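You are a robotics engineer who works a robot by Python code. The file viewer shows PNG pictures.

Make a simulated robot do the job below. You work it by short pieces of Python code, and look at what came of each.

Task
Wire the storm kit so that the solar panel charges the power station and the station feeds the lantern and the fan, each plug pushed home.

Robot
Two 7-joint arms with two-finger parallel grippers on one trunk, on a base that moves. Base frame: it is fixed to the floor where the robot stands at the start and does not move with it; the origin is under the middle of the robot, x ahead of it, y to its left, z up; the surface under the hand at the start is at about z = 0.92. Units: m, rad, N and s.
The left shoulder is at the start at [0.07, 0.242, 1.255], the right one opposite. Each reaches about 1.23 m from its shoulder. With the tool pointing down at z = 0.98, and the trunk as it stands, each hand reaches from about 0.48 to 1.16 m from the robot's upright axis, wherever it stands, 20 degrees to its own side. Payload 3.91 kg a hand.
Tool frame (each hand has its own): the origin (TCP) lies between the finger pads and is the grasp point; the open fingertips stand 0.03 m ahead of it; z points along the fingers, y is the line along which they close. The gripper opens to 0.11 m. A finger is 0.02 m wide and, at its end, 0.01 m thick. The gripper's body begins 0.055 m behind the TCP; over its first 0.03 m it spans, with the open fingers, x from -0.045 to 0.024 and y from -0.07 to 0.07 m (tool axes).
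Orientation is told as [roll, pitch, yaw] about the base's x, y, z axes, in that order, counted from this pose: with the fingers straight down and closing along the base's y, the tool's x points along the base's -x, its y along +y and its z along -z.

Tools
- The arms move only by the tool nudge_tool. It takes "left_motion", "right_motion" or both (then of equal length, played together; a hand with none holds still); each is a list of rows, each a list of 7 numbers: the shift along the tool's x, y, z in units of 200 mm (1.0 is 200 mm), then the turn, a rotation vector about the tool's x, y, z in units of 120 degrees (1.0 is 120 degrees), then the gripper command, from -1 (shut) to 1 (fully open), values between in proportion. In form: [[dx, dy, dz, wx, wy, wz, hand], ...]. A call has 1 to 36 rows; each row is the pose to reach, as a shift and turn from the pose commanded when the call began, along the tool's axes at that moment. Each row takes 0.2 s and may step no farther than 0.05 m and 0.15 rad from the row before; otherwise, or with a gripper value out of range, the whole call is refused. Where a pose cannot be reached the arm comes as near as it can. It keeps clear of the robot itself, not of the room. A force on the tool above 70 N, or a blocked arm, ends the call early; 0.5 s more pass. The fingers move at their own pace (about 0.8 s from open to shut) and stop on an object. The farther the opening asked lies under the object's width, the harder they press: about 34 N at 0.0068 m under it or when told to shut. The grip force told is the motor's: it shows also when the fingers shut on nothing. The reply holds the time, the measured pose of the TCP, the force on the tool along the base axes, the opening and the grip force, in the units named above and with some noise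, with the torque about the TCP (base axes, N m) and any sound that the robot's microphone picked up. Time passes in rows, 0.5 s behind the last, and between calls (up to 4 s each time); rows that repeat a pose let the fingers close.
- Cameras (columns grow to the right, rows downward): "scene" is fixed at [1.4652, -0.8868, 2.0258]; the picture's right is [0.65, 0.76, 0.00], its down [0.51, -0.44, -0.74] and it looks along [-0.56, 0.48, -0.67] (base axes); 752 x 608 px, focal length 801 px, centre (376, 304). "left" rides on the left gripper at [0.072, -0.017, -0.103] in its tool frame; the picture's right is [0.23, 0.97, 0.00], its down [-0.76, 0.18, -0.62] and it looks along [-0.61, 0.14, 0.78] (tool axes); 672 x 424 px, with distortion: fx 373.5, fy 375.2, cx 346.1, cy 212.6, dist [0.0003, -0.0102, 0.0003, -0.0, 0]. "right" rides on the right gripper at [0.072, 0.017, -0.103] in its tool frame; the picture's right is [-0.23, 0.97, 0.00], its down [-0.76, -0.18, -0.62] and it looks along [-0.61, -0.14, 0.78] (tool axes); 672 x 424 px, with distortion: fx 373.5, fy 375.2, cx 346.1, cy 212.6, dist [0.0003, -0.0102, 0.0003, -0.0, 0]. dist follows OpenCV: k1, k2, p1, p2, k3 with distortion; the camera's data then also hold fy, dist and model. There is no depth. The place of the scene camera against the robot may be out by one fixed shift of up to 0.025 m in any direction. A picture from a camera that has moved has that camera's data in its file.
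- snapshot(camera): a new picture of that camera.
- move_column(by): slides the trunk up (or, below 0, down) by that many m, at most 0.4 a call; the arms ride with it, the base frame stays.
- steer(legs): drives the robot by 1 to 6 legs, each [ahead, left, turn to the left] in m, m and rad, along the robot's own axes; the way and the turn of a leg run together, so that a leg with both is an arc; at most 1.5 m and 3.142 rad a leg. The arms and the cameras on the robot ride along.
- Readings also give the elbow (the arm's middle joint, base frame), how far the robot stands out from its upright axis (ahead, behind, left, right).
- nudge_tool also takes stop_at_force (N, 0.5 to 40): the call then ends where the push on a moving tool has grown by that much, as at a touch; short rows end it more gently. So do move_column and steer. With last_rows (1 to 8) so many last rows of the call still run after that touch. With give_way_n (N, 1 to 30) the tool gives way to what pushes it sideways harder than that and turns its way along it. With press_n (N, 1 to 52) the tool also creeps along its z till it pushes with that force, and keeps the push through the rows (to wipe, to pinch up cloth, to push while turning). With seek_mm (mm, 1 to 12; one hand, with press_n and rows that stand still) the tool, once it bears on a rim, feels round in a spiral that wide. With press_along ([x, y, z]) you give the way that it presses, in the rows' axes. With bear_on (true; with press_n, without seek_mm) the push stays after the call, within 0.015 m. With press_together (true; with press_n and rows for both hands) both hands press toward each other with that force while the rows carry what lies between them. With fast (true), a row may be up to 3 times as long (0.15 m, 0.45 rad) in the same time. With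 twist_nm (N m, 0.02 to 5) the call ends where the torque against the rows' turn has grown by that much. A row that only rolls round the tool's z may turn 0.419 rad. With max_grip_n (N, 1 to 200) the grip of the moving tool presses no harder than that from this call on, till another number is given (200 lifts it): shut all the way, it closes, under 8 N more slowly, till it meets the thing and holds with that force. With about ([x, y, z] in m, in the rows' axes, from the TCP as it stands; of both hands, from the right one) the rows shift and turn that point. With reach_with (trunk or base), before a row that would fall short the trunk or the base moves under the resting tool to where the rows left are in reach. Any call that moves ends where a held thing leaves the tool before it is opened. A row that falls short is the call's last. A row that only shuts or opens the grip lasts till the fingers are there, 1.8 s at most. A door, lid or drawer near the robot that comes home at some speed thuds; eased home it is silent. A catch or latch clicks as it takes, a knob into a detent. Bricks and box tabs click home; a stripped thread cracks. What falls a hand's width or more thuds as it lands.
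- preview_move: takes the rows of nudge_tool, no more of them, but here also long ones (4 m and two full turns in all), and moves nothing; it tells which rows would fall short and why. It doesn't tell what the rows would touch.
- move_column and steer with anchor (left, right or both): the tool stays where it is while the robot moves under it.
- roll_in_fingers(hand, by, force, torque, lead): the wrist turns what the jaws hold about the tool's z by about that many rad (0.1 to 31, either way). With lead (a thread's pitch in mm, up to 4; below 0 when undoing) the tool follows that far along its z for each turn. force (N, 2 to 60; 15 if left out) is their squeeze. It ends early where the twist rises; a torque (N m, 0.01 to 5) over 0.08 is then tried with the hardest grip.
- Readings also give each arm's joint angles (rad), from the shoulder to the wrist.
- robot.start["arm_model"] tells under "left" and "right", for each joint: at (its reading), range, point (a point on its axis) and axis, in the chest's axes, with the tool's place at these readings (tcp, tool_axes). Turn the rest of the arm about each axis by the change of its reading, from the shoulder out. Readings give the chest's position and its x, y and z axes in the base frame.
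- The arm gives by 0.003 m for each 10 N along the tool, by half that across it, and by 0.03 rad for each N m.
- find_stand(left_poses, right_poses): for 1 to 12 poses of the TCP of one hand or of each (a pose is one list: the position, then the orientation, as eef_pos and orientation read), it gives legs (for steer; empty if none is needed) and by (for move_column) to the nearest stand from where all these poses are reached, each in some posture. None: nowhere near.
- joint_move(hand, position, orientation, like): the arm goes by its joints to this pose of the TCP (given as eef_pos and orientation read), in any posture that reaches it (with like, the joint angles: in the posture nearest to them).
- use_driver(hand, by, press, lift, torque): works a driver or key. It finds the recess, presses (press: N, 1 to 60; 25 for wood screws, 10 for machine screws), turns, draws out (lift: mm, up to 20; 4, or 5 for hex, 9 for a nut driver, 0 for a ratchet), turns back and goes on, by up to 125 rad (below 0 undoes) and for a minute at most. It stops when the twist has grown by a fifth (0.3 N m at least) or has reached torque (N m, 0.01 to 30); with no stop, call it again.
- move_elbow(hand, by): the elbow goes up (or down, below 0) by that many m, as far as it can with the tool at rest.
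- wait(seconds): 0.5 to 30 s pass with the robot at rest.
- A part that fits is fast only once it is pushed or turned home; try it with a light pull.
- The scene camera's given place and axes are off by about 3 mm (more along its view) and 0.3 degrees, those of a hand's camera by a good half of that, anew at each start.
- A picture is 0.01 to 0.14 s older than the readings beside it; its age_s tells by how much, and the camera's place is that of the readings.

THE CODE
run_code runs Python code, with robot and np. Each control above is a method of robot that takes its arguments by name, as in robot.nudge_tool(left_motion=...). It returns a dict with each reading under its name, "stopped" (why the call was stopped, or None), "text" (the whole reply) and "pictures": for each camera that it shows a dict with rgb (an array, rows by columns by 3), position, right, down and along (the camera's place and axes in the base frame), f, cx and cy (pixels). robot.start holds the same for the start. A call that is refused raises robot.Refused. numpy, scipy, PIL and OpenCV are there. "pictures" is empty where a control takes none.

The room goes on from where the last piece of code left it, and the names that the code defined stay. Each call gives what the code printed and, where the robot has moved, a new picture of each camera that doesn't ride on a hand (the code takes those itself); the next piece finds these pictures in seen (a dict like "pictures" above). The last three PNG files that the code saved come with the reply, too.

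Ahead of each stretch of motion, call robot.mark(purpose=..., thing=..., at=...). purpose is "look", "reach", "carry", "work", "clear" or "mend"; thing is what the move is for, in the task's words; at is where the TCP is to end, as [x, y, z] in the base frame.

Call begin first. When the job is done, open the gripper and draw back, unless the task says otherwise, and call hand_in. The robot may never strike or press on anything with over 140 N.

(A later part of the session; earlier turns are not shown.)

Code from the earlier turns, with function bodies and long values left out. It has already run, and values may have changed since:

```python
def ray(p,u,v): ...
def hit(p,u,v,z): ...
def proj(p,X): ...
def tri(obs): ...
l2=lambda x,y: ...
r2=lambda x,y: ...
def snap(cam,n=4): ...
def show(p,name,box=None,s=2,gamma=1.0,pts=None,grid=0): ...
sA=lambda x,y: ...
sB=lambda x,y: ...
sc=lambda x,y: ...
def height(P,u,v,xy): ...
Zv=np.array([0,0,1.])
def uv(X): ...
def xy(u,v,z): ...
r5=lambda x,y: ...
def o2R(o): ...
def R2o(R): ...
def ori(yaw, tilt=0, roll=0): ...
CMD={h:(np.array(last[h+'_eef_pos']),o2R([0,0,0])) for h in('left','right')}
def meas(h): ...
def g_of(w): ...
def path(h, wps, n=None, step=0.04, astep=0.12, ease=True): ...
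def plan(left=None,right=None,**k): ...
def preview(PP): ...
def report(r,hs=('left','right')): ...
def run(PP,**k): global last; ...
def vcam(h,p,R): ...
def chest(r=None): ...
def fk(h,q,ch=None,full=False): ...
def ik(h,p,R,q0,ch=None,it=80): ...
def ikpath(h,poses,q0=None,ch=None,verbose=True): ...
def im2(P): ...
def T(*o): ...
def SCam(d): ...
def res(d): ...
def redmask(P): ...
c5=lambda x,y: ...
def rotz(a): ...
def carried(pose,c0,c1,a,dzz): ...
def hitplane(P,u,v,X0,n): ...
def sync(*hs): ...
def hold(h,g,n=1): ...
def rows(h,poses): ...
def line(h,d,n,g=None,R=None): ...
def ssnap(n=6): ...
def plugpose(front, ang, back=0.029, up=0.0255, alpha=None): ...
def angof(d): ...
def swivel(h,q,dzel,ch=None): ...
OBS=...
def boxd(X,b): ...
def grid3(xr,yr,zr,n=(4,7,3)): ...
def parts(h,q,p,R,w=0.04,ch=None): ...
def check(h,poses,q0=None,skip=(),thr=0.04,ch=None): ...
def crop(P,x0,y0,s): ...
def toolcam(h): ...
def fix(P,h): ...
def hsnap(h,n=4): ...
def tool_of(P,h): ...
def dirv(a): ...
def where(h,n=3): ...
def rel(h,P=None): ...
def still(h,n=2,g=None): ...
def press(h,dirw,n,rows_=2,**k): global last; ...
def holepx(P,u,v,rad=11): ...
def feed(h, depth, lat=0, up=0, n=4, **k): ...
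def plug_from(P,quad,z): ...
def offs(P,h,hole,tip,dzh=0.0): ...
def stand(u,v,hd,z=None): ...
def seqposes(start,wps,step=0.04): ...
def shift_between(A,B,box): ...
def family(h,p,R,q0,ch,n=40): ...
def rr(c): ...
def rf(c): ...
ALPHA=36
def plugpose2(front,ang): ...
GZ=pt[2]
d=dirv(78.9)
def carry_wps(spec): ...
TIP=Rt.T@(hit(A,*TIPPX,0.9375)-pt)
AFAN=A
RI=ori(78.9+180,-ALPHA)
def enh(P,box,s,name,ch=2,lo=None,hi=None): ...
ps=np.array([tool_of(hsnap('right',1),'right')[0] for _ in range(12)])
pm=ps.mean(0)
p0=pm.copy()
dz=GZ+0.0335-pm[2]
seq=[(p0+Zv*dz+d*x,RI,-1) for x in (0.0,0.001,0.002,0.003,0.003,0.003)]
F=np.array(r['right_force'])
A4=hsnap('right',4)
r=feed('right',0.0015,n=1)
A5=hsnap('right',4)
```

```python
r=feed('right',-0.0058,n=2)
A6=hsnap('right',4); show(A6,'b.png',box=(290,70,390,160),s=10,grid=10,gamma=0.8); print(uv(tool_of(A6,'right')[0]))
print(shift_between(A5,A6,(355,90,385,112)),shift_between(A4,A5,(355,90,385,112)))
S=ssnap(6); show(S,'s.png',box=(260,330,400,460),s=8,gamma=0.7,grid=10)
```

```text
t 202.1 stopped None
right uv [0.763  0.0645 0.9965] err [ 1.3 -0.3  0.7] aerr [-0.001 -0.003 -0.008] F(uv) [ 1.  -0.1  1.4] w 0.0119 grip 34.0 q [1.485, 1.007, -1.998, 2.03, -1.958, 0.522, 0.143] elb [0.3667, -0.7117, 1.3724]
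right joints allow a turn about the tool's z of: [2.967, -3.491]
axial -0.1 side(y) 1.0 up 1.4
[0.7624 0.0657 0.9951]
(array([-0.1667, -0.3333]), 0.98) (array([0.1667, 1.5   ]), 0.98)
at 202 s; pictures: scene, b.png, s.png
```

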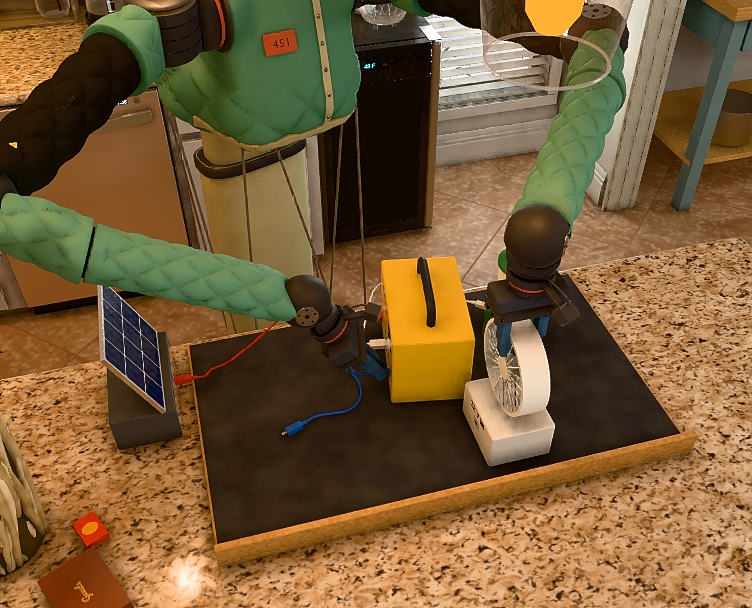

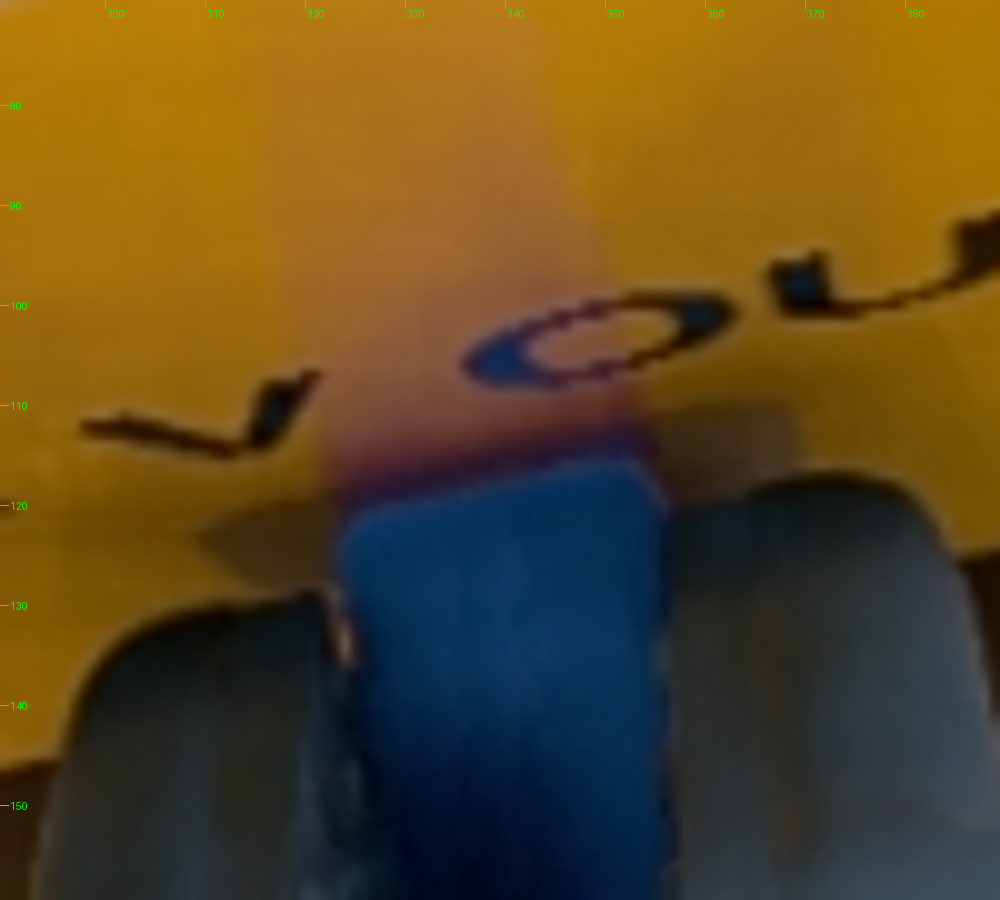

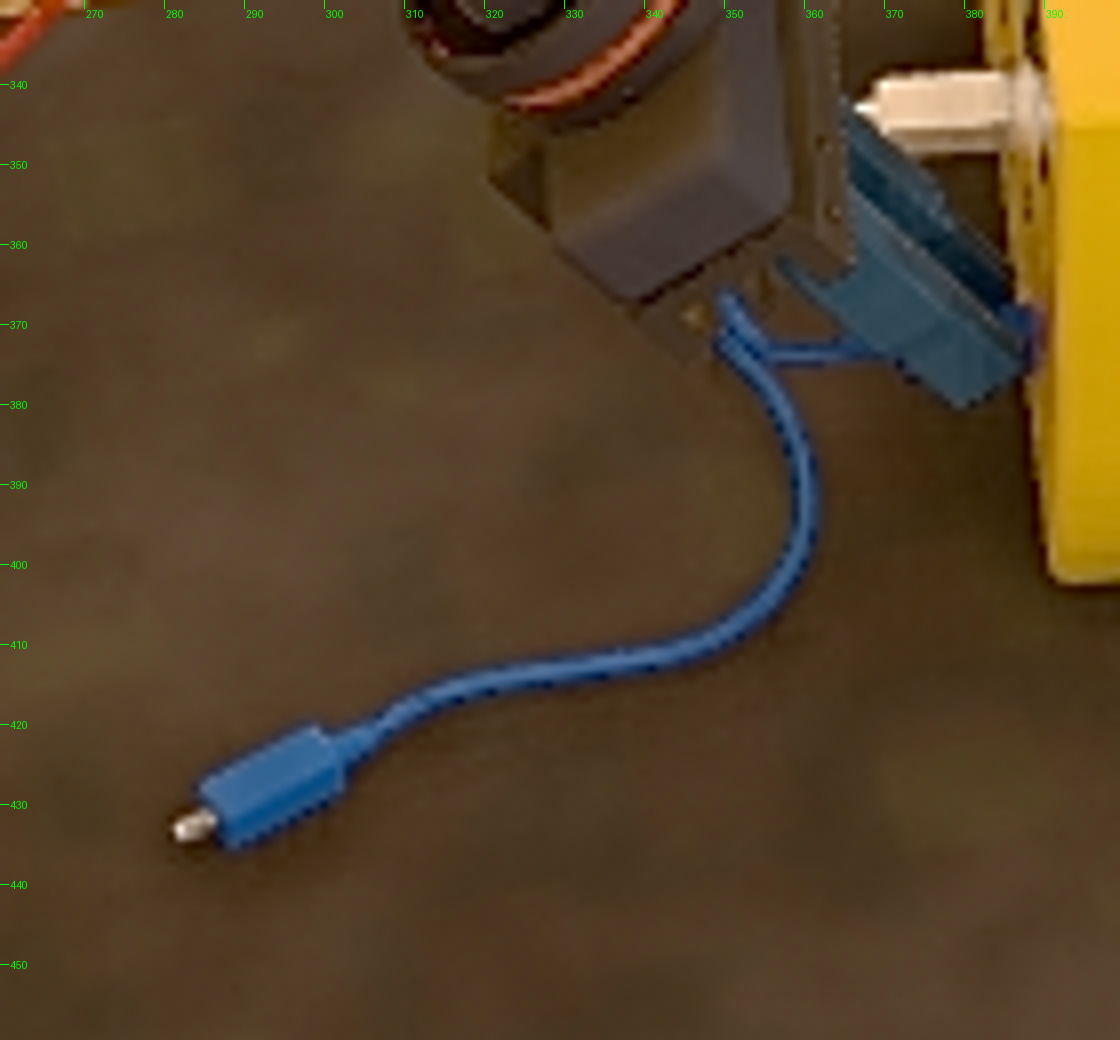

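```python
r=feed('right',-0.0013,n=1)
A7=hsnap('right',4); print(shift_between(A6,A7,(355,90,385,112)))
c=crop(S,260,330,8)
frb1,angb1,cs=plug_from(S,[c(196,793)[1:],c(222,824)[1:],c(315,722)[1:],c(341,755)[1:]],0.9435)
print('tip',uv(hit(*c(178,832),0.9375)),'tail',uv(hit(*c(385,726),0.9375)))
for px in [(470,677),(600,662),(720,630),(795,550),(803,480),(775,400),(735,350)]: print(uv(hit(*c(*px),0.934)))
pg,Rg_=plugpose2(frb1,angb1); print(uv(pg))
p0=CMD['right'][0]+d*0.0013
g=g_of(0.028)
def W(u,v,z,a,al=None,g=g): return (xy(u,v,z),ori(a+180,-(ALPHA if al is None else al)),g)
ug,vg,_=uv(pg)
wps=[(p0-d*0.02+Zv*0.035,RI,g),W(0.79,-0.02,1.06,55),W(0.83,-0.06,1.06,0,33),W(ug+0.005,vg-0.005,1.04,-50),(pg+Zv*0.035,Rg_,g)]
PP=plan(right=wps); q=check('right',PP['right']+[(pg,Rg_,g)]); r=preview(PP)
```

```text
t 202.8 stopped None
right uv [0.763  0.0645 0.9964] err [2.  0.8 0.6] aerr [ 0.001 -0.004 -0.007] F(uv) [2.1 4.  0.1] w 0.0119 grip 33.9 q [1.484, 1.009, -1.997, 2.032, -1.96, 0.518, 0.143] elb [0.3645, -0.7123, 1.3712]
right joints allow a turn about the tool's z of: [2.967, -3.491]
axial -4.3 side(y) 1.3 up 0.1
(array([-0.1667, -0.1667]), 0.98)
front [ 0.8246 -0.106   0.9435] len 0.0306 w 0.0108 ang -67.0
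tip [ 0.8241 -0.1131  0.9375] tail [ 0.8075 -0.0647  0.9375]
[ 0.796  -0.0435  0.934 ]
[ 0.7996 -0.0152  0.934 ]
[0.7978 0.0123 0.934 ]
[0.7796 0.0341 0.934 ]
[0.7599 0.0411 0.934 ]
[0.7345 0.0411 0.934 ]
[0.7169 0.0362 0.934 ]
[ 0.8134 -0.0798  0.9624]
right q [ 1.23  0.89 -1.72  1.86 -2.24  1.78  2.58] ikerr 0.0001 elbow [ 0.6536 -0.4335  1.2859] {('fing', 'station'): (0.012, 0), ('fore', 'station'): (0.022, 25), ('fore', 'plate'): (0.037, 25), ('wrist', 'station'): (0.027, 25)}
25 rows: every row is in reach
at 203 s; pictures: scene
```

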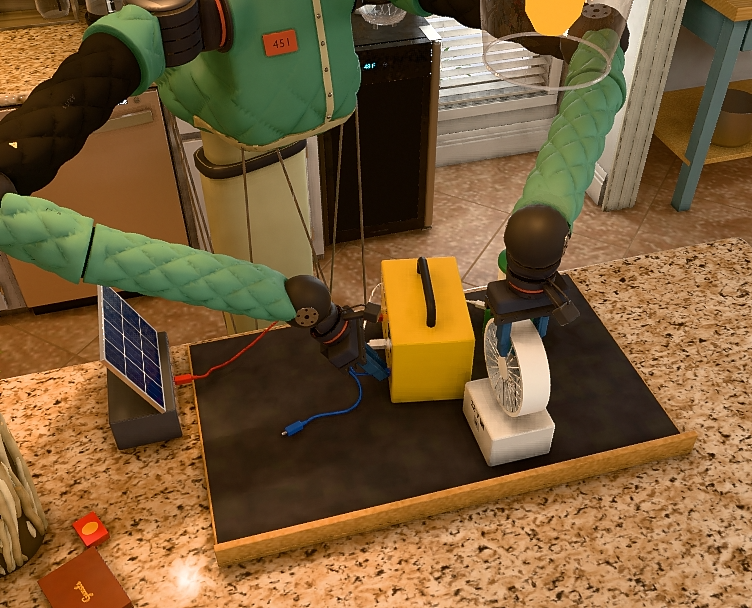

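```python
robot.mark(purpose='clear',thing='blue plug in station 12 V OUT',at=[float(x) for x in wps[0][0]])
r=run({'right':[(p0,RI,g)]*3})
PP=plan(right=wps)
robot.mark(purpose='reach',thing='blue 12 V cable, free plug',at=[float(x) for x in pg])
r=run(PP)
A=hsnap('right',5); show(A,'a.png',box=(270,90,430,250),s=7,gamma=0.8,grid=10); show(A,'b.png',s=2,gamma=0.8)
check('right',[(pg,Rg_,g)])
```

```text
t 203.5 stopped None
right uv [0.7629 0.0639 0.9963] err [ 0.9 -0.8  0.5] aerr [-0.004  0.     0.001] F(uv) [-0.   0.5  0. ] w 0.0279 grip 0.1 q [1.489, 1.007, -2.002, 2.028, -1.941, 0.524, 0.122] elb [0.3669, -0.7117, 1.3725]
right joints allow a turn about the tool's z of: [2.967, -3.665]
t 209.6 stopped None
right uv [ 0.8138 -0.0799  0.9972] err [ 0.3 -0.3 -0.2] aerr [-0.002  0.005 -0.001] F(uv) [ 0.  -1.  -0.4] w 0.0279 grip 0.0 q [1.265, 0.906, -1.693, 1.918, -2.213, 1.843, 2.587] elb [0.3967, -0.6804, 1.3007]
right joints allow a turn about the tool's z of: [0.524, -5.76]
right q [ 1.23  0.89 -1.71  1.86 -2.25  1.78  2.58] ikerr 0.0 elbow [ 0.6526 -0.4333  1.2858] {('fore', 'station'): (0.022, 0), ('fore', 'plate'): (0.037, 0), ('wrist', 'station'): (0.027, 0)}
at 210 s; pictures: scene, a.png, b.png
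```

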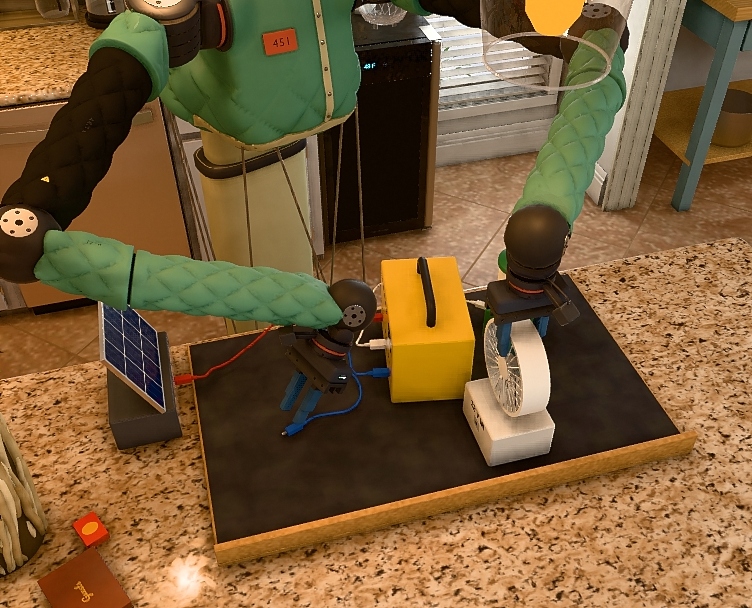

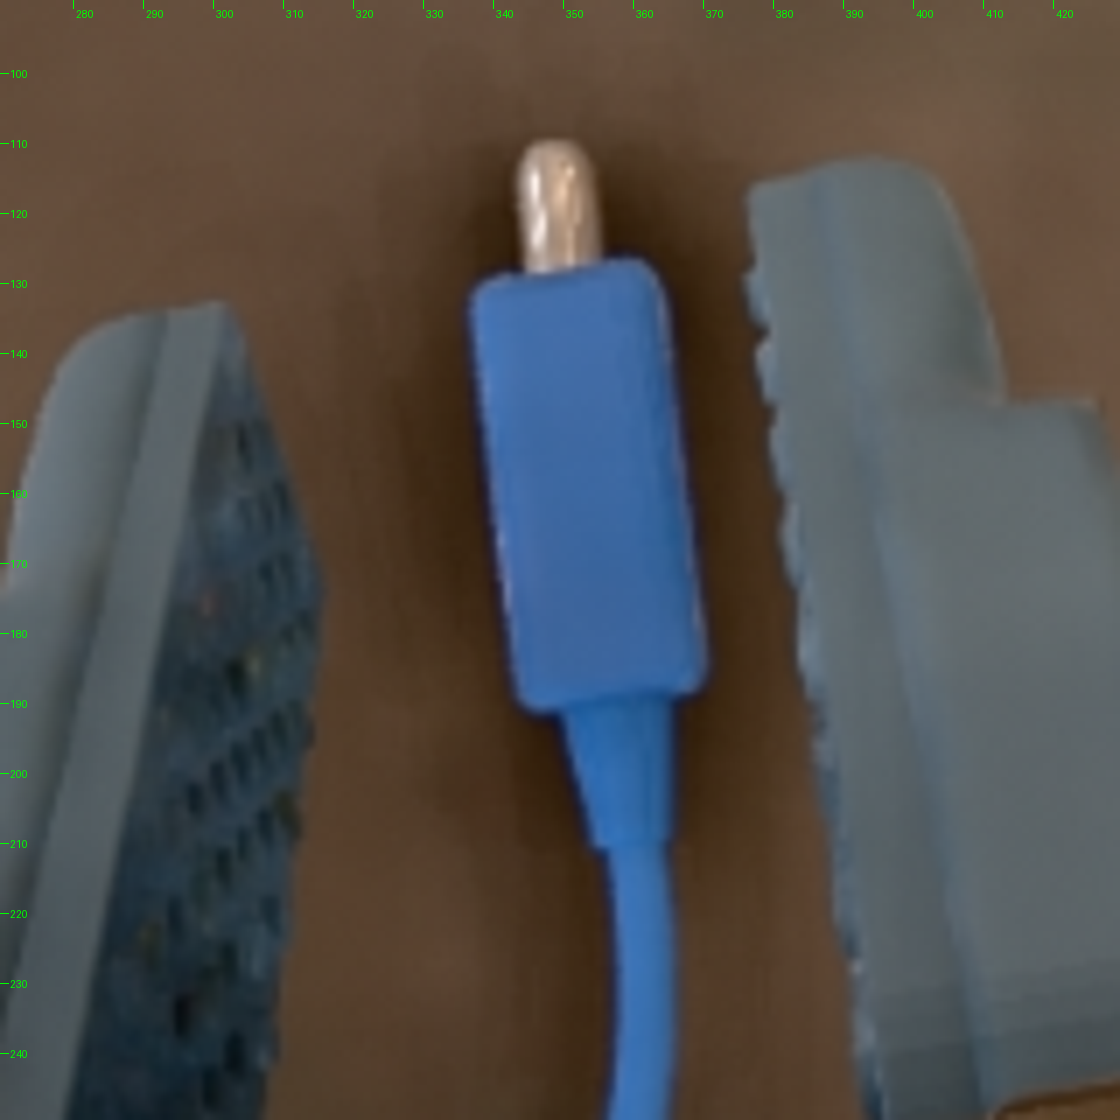

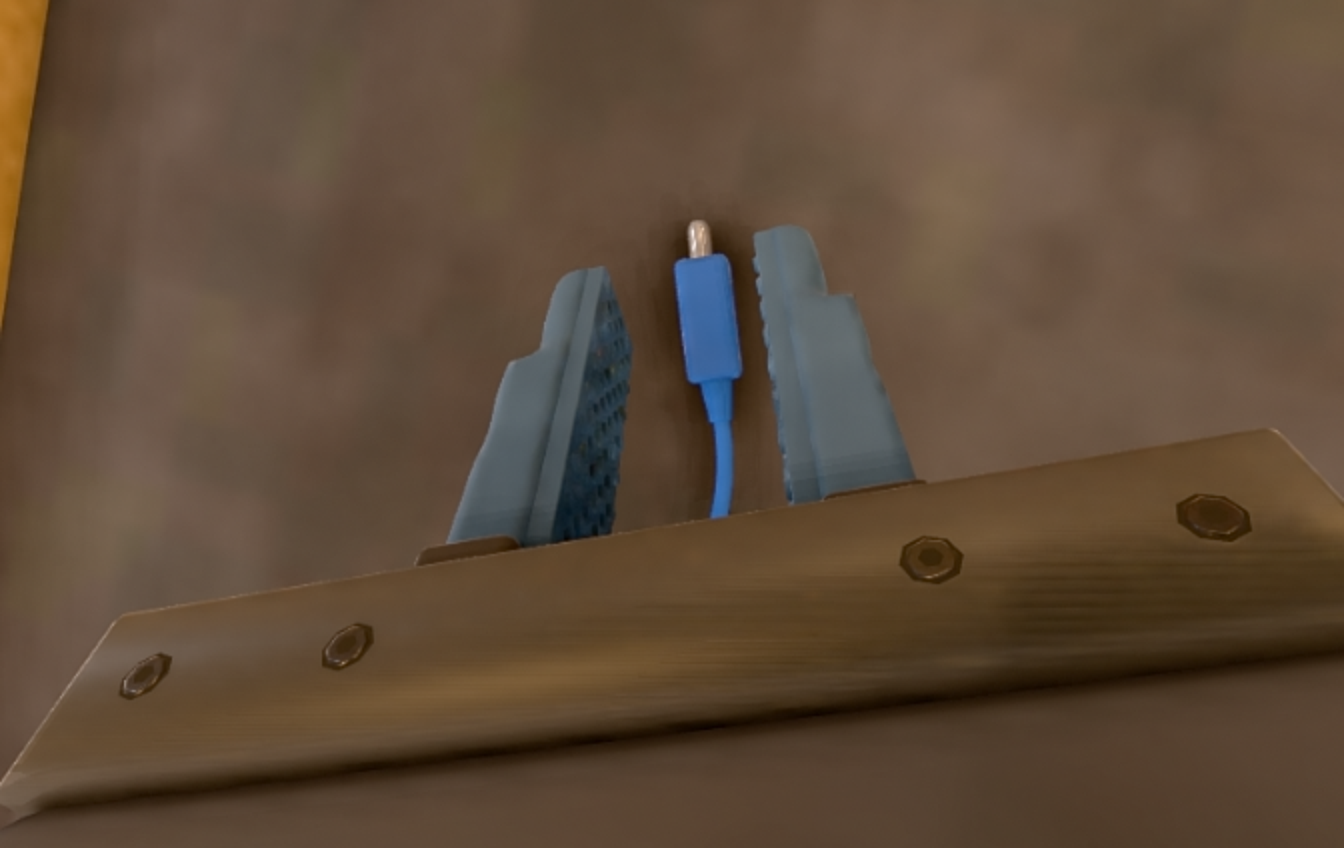

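```python
c=crop(A,270,90,7)
quad=[c(467,278)[1:],c(661,252)[1:],c(516,717)[1:],c(710,690)[1:]]
frb1,angb1,cs=plug_from(A,quad,0.9435)
CMD['right']=tool_of(A,'right')
pg,Rg_=plugpose2(frb1,angb1); print(uv(CMD['right'][0]),uv(pg))
PP=plan(right=[(pg+Zv*0.02,Rg_,g),(pg-Zv*0.0008,Rg_,g)],n=5,ease=False)
check('right',PP['right'])
r=run(PP,stop_at_force=3.5)
A=hsnap('right',4); show(A,'a.png',box=(240,60,460,260),s=5,gamma=0.8,grid=10); print(uv(tool_of(A,'right')[0]))
```

```text
front [ 0.824  -0.1084  0.9435] len 0.0301 w 0.0135 ang -71.2
[ 0.8133 -0.0798  0.9967] [ 0.8149 -0.0814  0.9624]
right q [ 1.22  0.88 -1.7   1.84 -2.21  1.8   2.63] ikerr 0.0001 elbow [ 0.6532 -0.4305  1.2826] {('fore', 'station'): (0.019, 4), ('wrist', 'station'): (0.024, 4), ('fore', 'plate'): (0.036, 4)}
t 211.3 stopped None
right uv [ 0.8158 -0.0809  0.9623] err [1.  0.1 0.7] aerr [ 0.002 -0.    -0.003] F(uv) [ 0.1 -0.   0.2] w 0.0279 grip 0.0 q [1.218, 0.885, -1.686, 1.864, -2.215, 1.824, 2.648] elb [0.4032, -0.6702, 1.2844]
right joints allow a turn about the tool's z of: [0.524, -5.76]
[ 0.8163 -0.0808  0.9623]
at 211 s; pictures: scene, a.png
```

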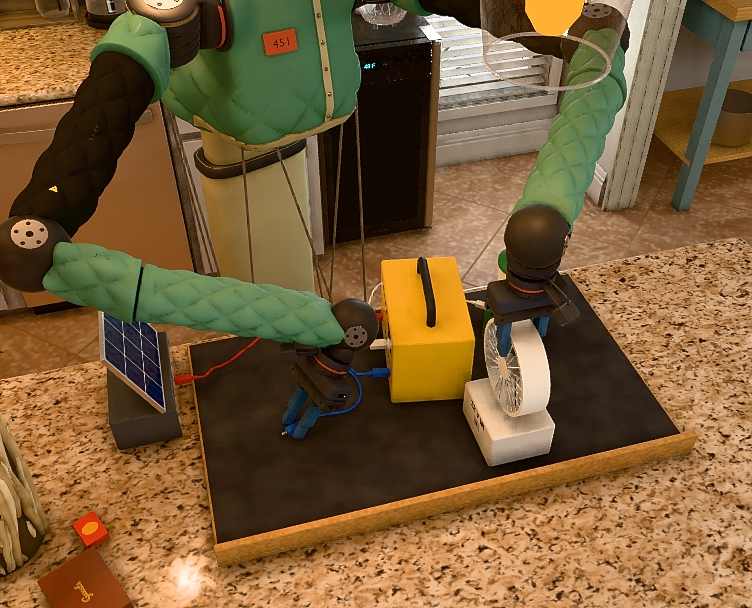

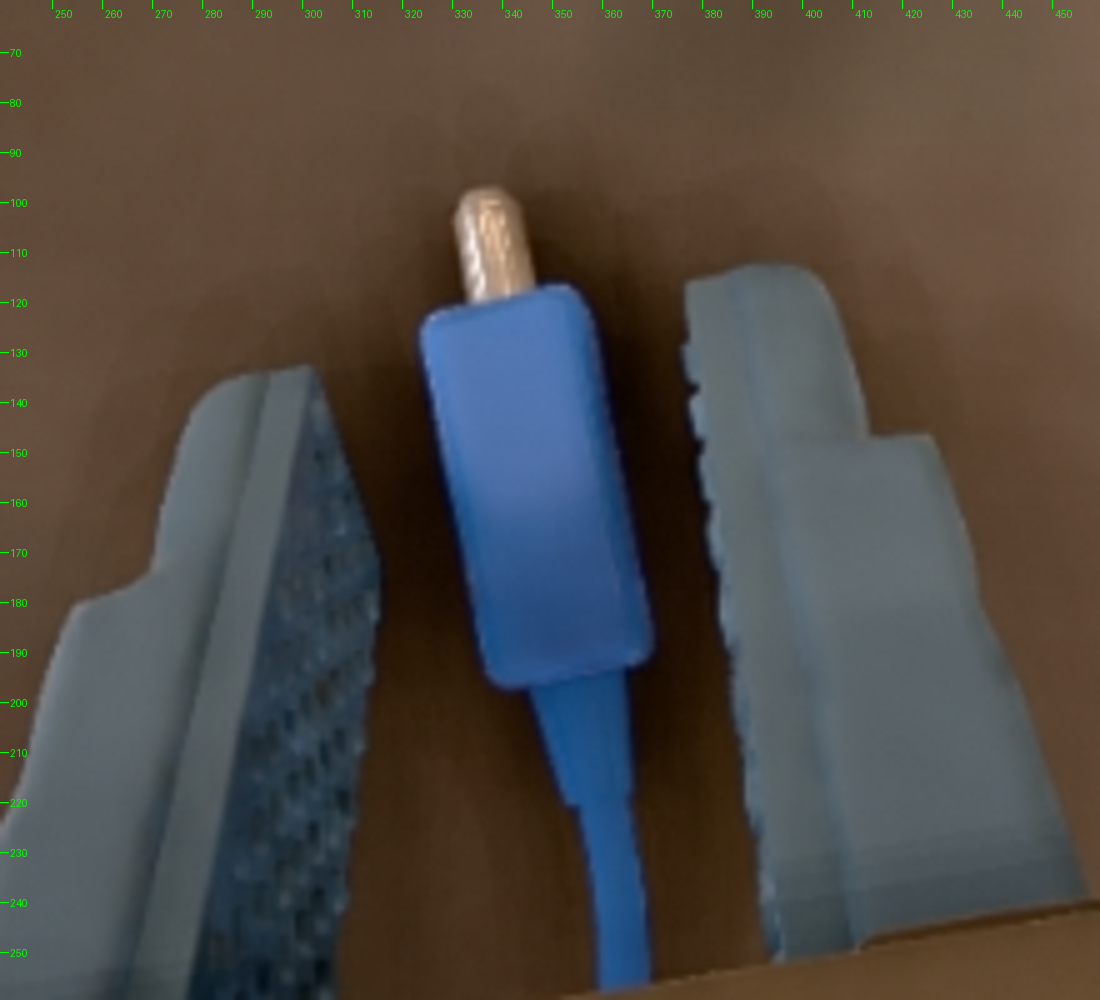

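```python
r=run({'right':hold('right',-1,1)})
A=hsnap('right',5); show(A,'a.png',box=(280,70,420,230),s=7,gamma=0.8,grid=10); pt,Rt=tool_of(A,'right'); print(uv(pt)); GZ=(pt[2]+meas('right')[0][2]+0.9623*2)/4
a_=im2(AFAN); f0=hit(*a_(215,50),0.9335); f1=hit(*a_(180,360),0.9335); print(uv(f0),uv(f1),angof(f0-f1))
print('left yaw',angof(-meas('left')[1][:,0]), uv(meas('left')[0]))
SOCK=hit(*a_(107,181),0.9715); DA=90.0; d=dirv(DA); RI=ori(DA+180,-ALPHA)
OBS['fanbase']=(0.921,0.2555,90,0.055,0.065,0.93,1.003); OBS['fanhead']=(0.921,0.2555,90,0.023,0.078,1.02,1.176)
pre=SOCK-d*0.022-RI@TIP; pre[2]=GZ+0.0343
u0,v0,_=uv(CMD['right'][0])
spec=[(u0+0.008,v0-0.012,1.0,angb1+4),(0.875,-0.125,1.035,-25),(0.925,-0.085,1.04,30),(0.93,0.02,1.025,78),(uv(pre)[0],uv(pre)[1]-0.035,pre[2]+0.004,DA),(*uv(pre),DA)]
PP=plan(right=carry_wps(spec)); check('right',PP['right']); r=preview(PP)
r=preview({'right':PP['right']+[(pre+d*0.035,RI,-1)]})
```

```text
t 212.2 stopped None
right uv [ 0.8159 -0.0814  0.9618] err [ 0.9 -0.5  0.2] aerr [ 0.003 -0.001 -0.001] F(uv) [-0.6  0.3  3.3] w 0.0115 grip 34.3 q [1.218, 0.885, -1.686, 1.862, -2.215, 1.824, 2.648] elb [0.4023, -0.6737, 1.2822]
right joints allow a turn about the tool's z of: [0.524, -5.76]
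[ 0.8161 -0.0804  0.9625]
[0.9777 0.2025 0.9335] [0.8637 0.2024 0.9335] 0.03965704482180937
left yaw 179.78401312629612 [0.9224 0.255  1.1632]
right q [ 1.42  0.77 -1.85  1.53 -1.25  0.64 -0.7 ] ikerr 0.0001 elbow [ 0.6933 -0.372   1.3429] {('fore', 'station'): (0.032, 0), ('wrist', 'station'): (0.036, 0), ('body', 'station'): (0.033, 27), ('fing', 'fanbase'): (0.032, 27)}
28 rows: every row is in reach
29 rows: every row is in reach
at 212 s; pictures: scene, a.png
```

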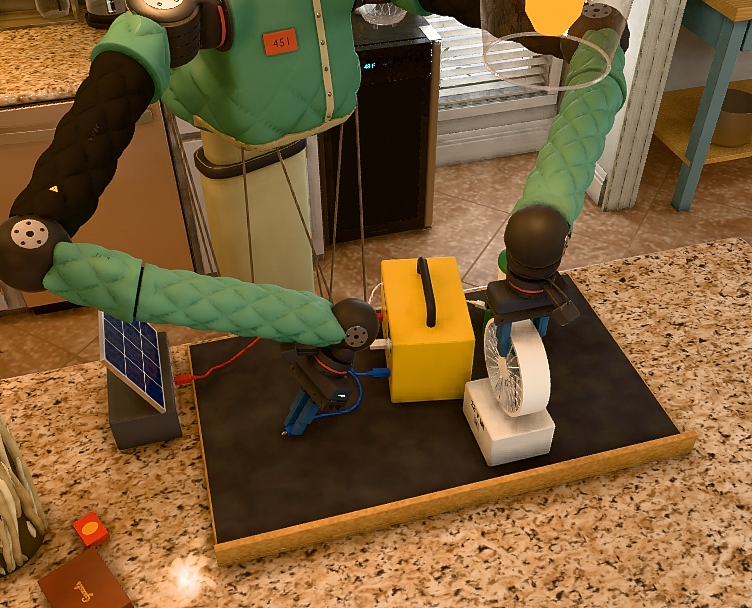

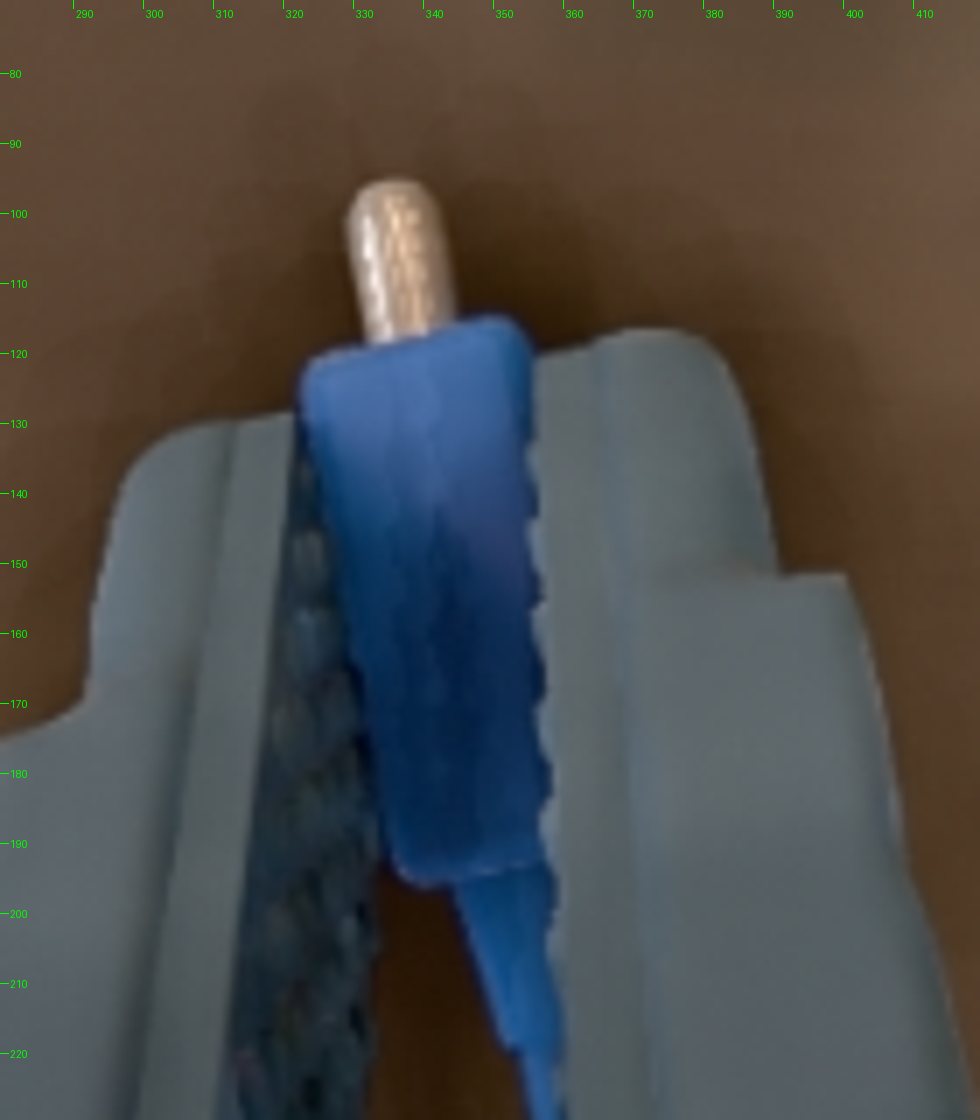

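```python
TIPPX=(335.6,98.3)
TIP=Rt.T@(hit(A,*TIPPX,pt[2]-(GZ-0.9375))-pt); print('TIP',TIP,GZ)
pre=SOCK-d*0.022-RI@TIP; pre[2]=GZ+0.0345
spec[-2:]=[(uv(pre)[0],uv(pre)[1]-0.035,pre[2]+0.004,DA),(*uv(pre),DA)]
PP=plan(right=carry_wps(spec))
robot.mark(purpose='carry',thing='blue 12 V cable plug to the fan',at=[float(x) for x in pre])
r=run(PP); print('left F',uv(r['left_force']))
A1=hsnap('right',5); show(A1,'a.png',box=(250,0,430,160),s=6,gamma=0.9,grid=10); print(uv(tool_of(A1,'right')[0]))
S=ssnap(4); show(S,'s.png',box=(280,310,560,500),s=5,gamma=0.8,grid=20)
```

```text
TIP [ 0.0159 -0.0001  0.0419] 0.9622174969934287
t 218.2 stopped None
right uv [0.9226 0.1424 0.9964] err [ 2.  -0.5 -0.3] aerr [-0.002 -0.006 -0.004] F(uv) [-0.3  0.8 -1.1] w 0.0115 grip 34.0 q [1.421, 0.784, -1.838, 1.557, -1.297, 0.641, -0.66] elb [0.4619, -0.6364, 1.3432]
right joints allow a turn about the tool's z of: [4.363, -2.269]
left F [-2.0865 -3.0817 10.7   ]
[0.9217 0.142  0.9951]
at 218 s; pictures: scene, a.png, s.png
```

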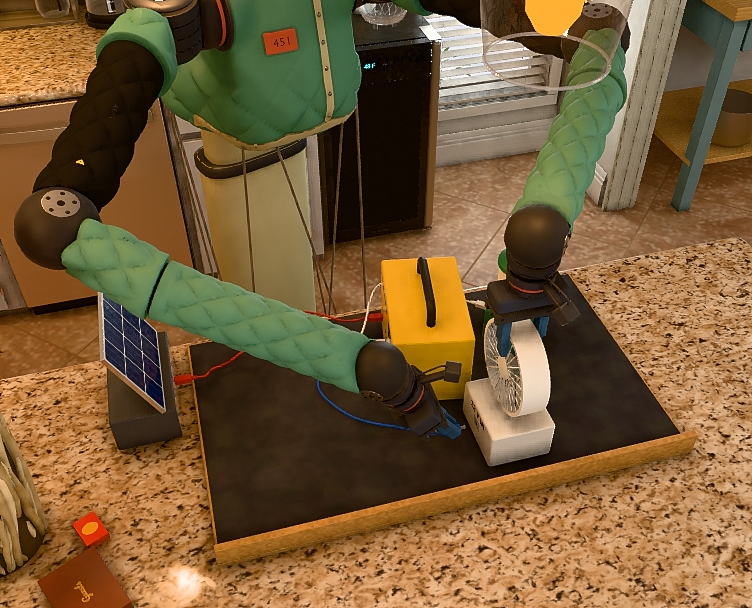

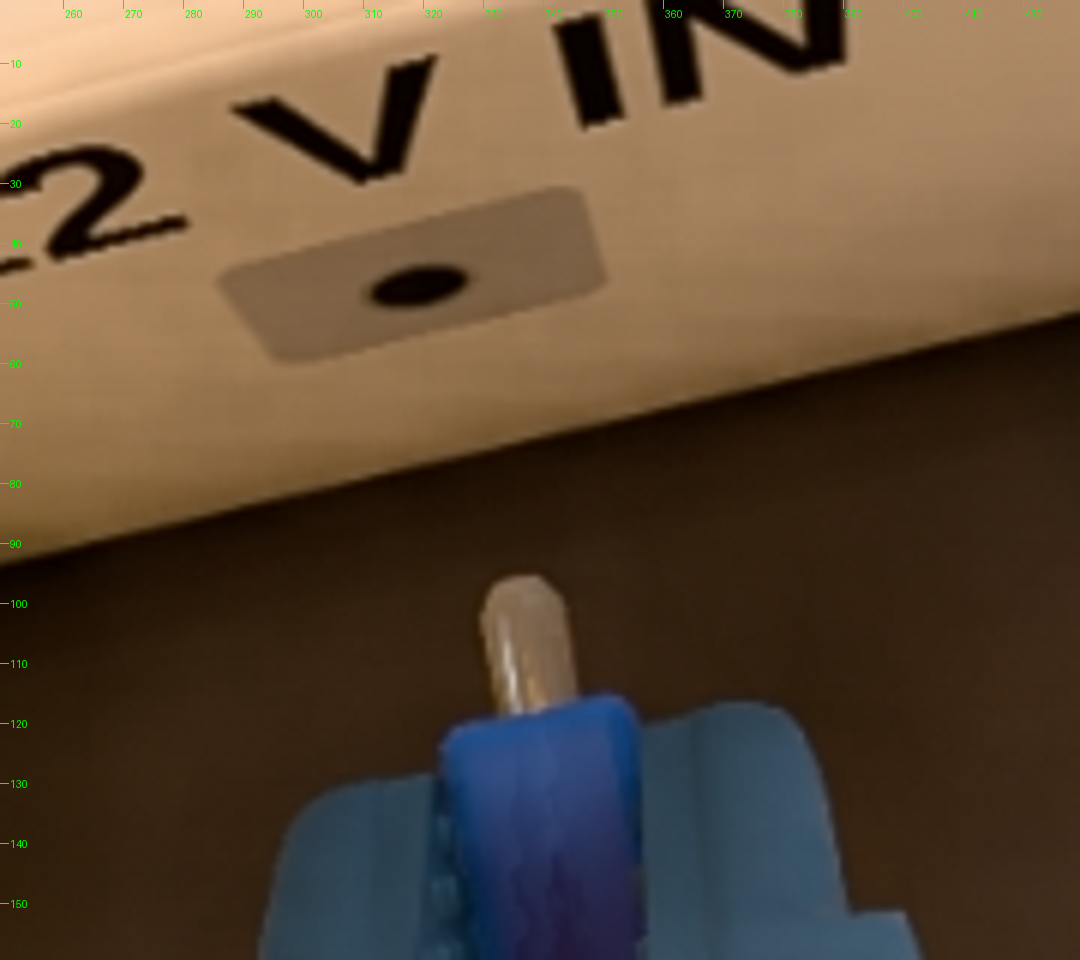

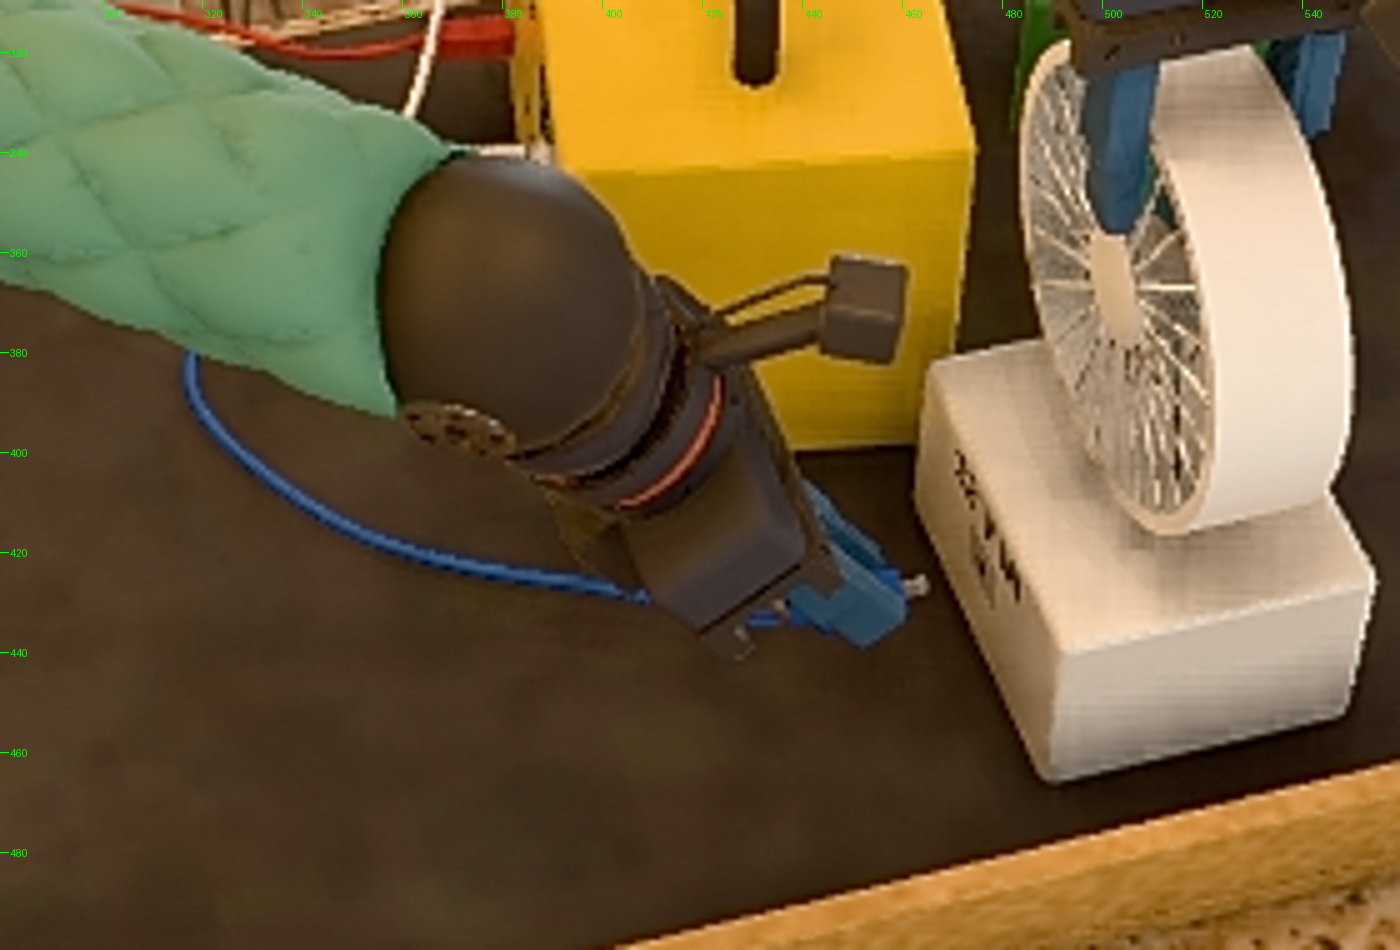

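```python
c=crop(A1,250,0,6); H1=c(418,286)[1:]
gap,lat=offs(A1,'right',H1,TIPPX)
print('foot ang',angof(hit(*c(1080,312),0.9335)-hit(*c(0,566),0.9335)))
robot.mark(purpose='work',thing='blue plug into fan 12 V IN',at=[float(x) for x in CMD['right'][0]+d*(gap+0.011)])
r=feed('right',gap-0.0035,lat=lat,n=3)
A2=hsnap('right',5); show(A2,'a.png',box=(290,50,390,140),s=10,gamma=0.9,grid=10); print(uv(tool_of(A2,'right')[0]))
S=ssnap(12); show(S,'s.png',box=(450,405,495,445),s=22,gamma=1.0,grid=10)
```

```text
gap 21.3 lat(y) -2.7 mm
foot ang -0.29595253960452006
t 219.3 stopped None
right uv [0.9199 0.1594 0.996 ] err [ 1.7 -1.2 -0.7] aerr [ 0.    -0.004 -0.003] F(uv) [-0.7  0.3 -1.4] w 0.0115 grip 33.8 q [1.421, 0.759, -1.84, 1.55, -1.309, 0.635, -0.635] elb [0.4714, -0.6287, 1.3482]
right joints allow a turn about the tool's z of: [4.363, -2.269]
axial -0.3 side(y) -0.7 up -1.4
[0.9187 0.1598 0.9956]
at 219 s; pictures: scene, a.png, s.png
```

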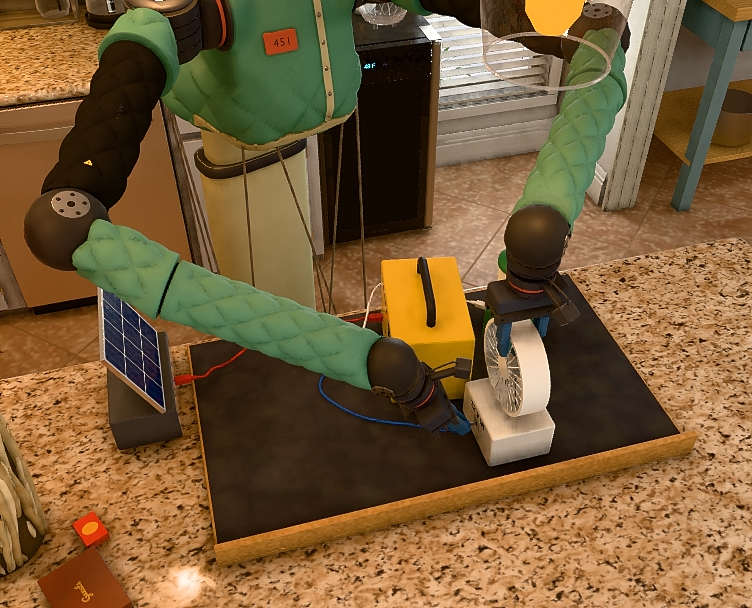

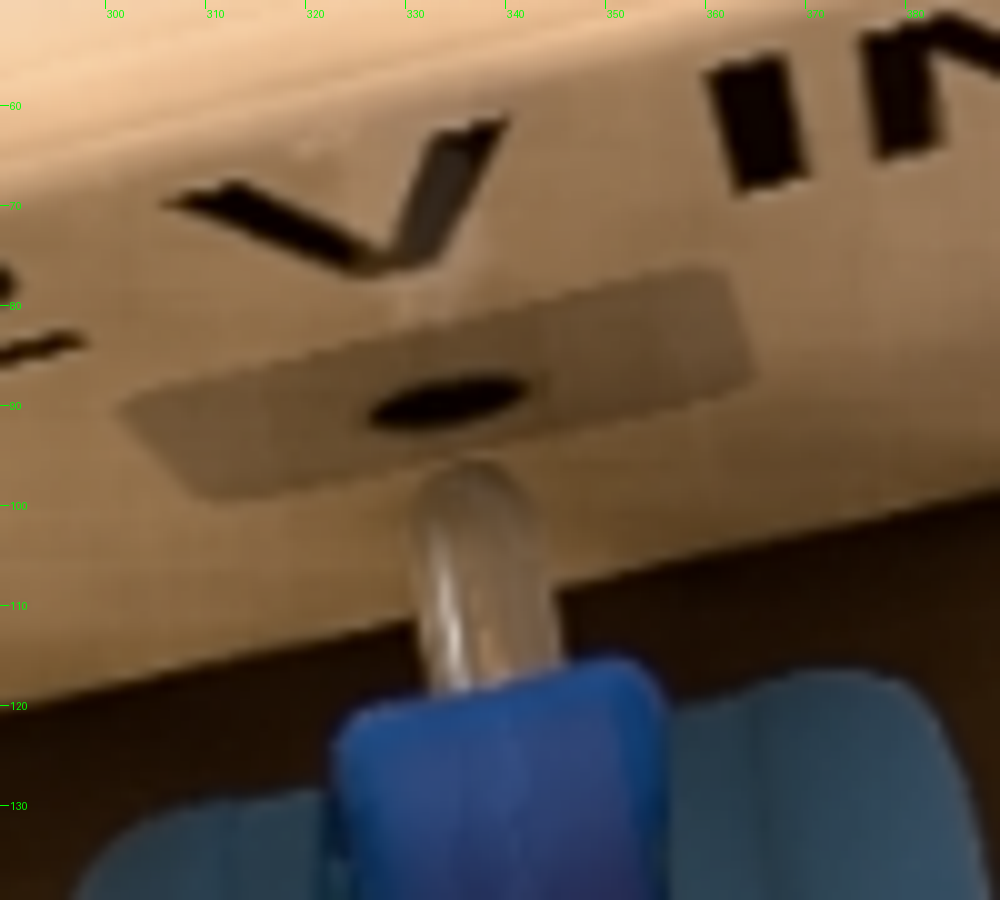

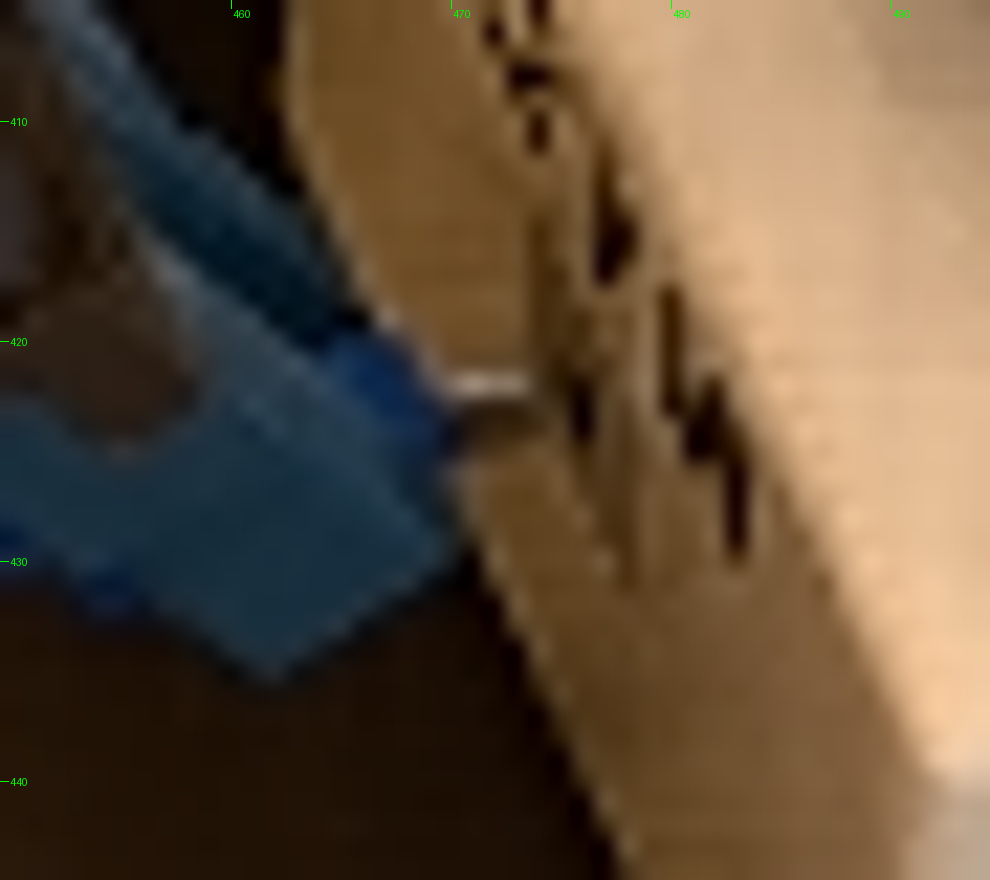

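```python
c=crop(A2,290,50,10); H2=c(448,402)[1:]
gap,lat=offs(A2,'right',H2,TIPPX)
r=feed('right',gap+0.003,lat=lat,up=0.0003,n=5); print('left F',uv(r['left_force']))
A3=hsnap('right',3); show(A3,'a.png',box=(290,60,390,150),s=10,gamma=0.9,grid=10); print(uv(tool_of(A3,'right')[0]))
```

```text
gap 3.4 lat(y) 0.1 mm
t 220.8 stopped None
right uv [0.9193 0.1647 0.9962] err [ 0.5 -2.  -0.8] aerr [-0.008 -0.001 -0.004] F(uv) [-2.2 -4.2 -1.8] w 0.0115 grip 33.7 q [1.424, 0.745, -1.841, 1.543, -1.312, 0.642, -0.623] elb [0.4777, -0.6235, 1.3427]
right joints allow a turn about the tool's z of: [4.363, -2.269]
axial 4.2 side(y) -2.2 up -1.8
left F [-3.4969 -2.1981  8.4   ]
[0.9198 0.165  0.9963]
at 221 s; pictures: scene, a.png
```

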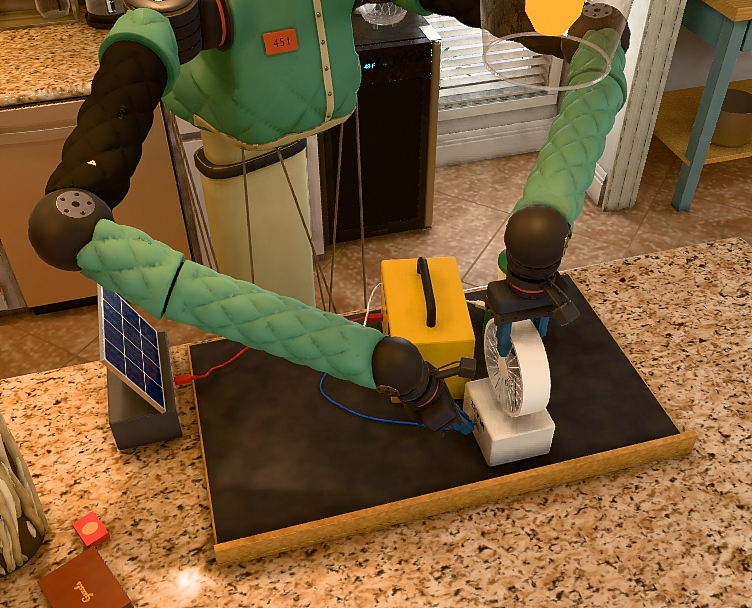

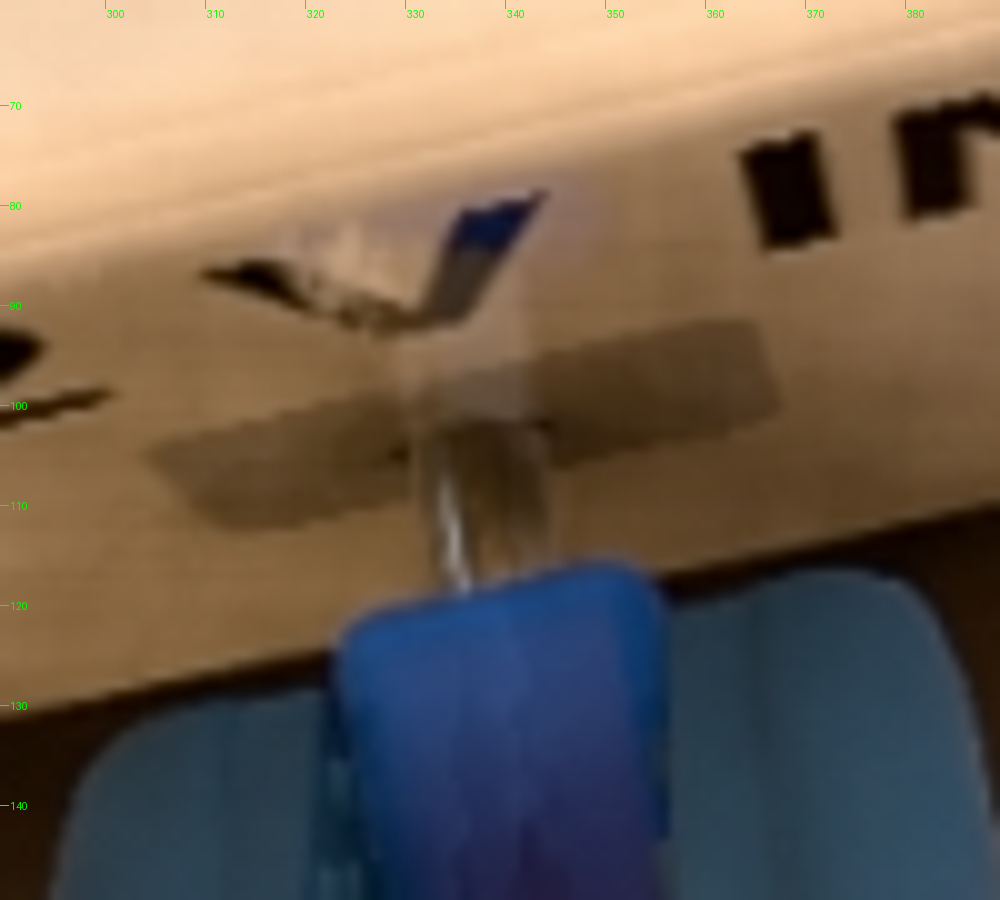

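```python
r=feed('right',0.0115,lat=-0.0004,up=-0.0004,n=5); print('left F',uv(r['left_force']),uv(meas('left')[0]))
A4=hsnap('right',4); show(A4,'b.png',box=(290,70,390,160),s=10,grid=10,gamma=0.8); print(uv(tool_of(A4,'right')[0]))
```

```text
t 222.3 stopped None
right uv [0.9189 0.1733 0.996 ] err [-0.7 -4.6 -0.6] aerr [-0.013  0.004 -0.004] F(uv) [ -1.2 -13.9  -2.7] w 0.0115 grip 34.2 q [1.429, 0.731, -1.847, 1.538, -1.326, 0.644, -0.6] elb [0.4817, -0.616, 1.3477]
right joints allow a turn about the tool's z of: [4.363, -2.269] | heard: snap
axial 13.9 side(y) -1.2 up -2.7
left F [-3.1881  3.2521  9.6   ] [0.9216 0.2565 1.1642]
[0.9179 0.1741 0.9961]
at 222 s; pictures: scene, b.png
```

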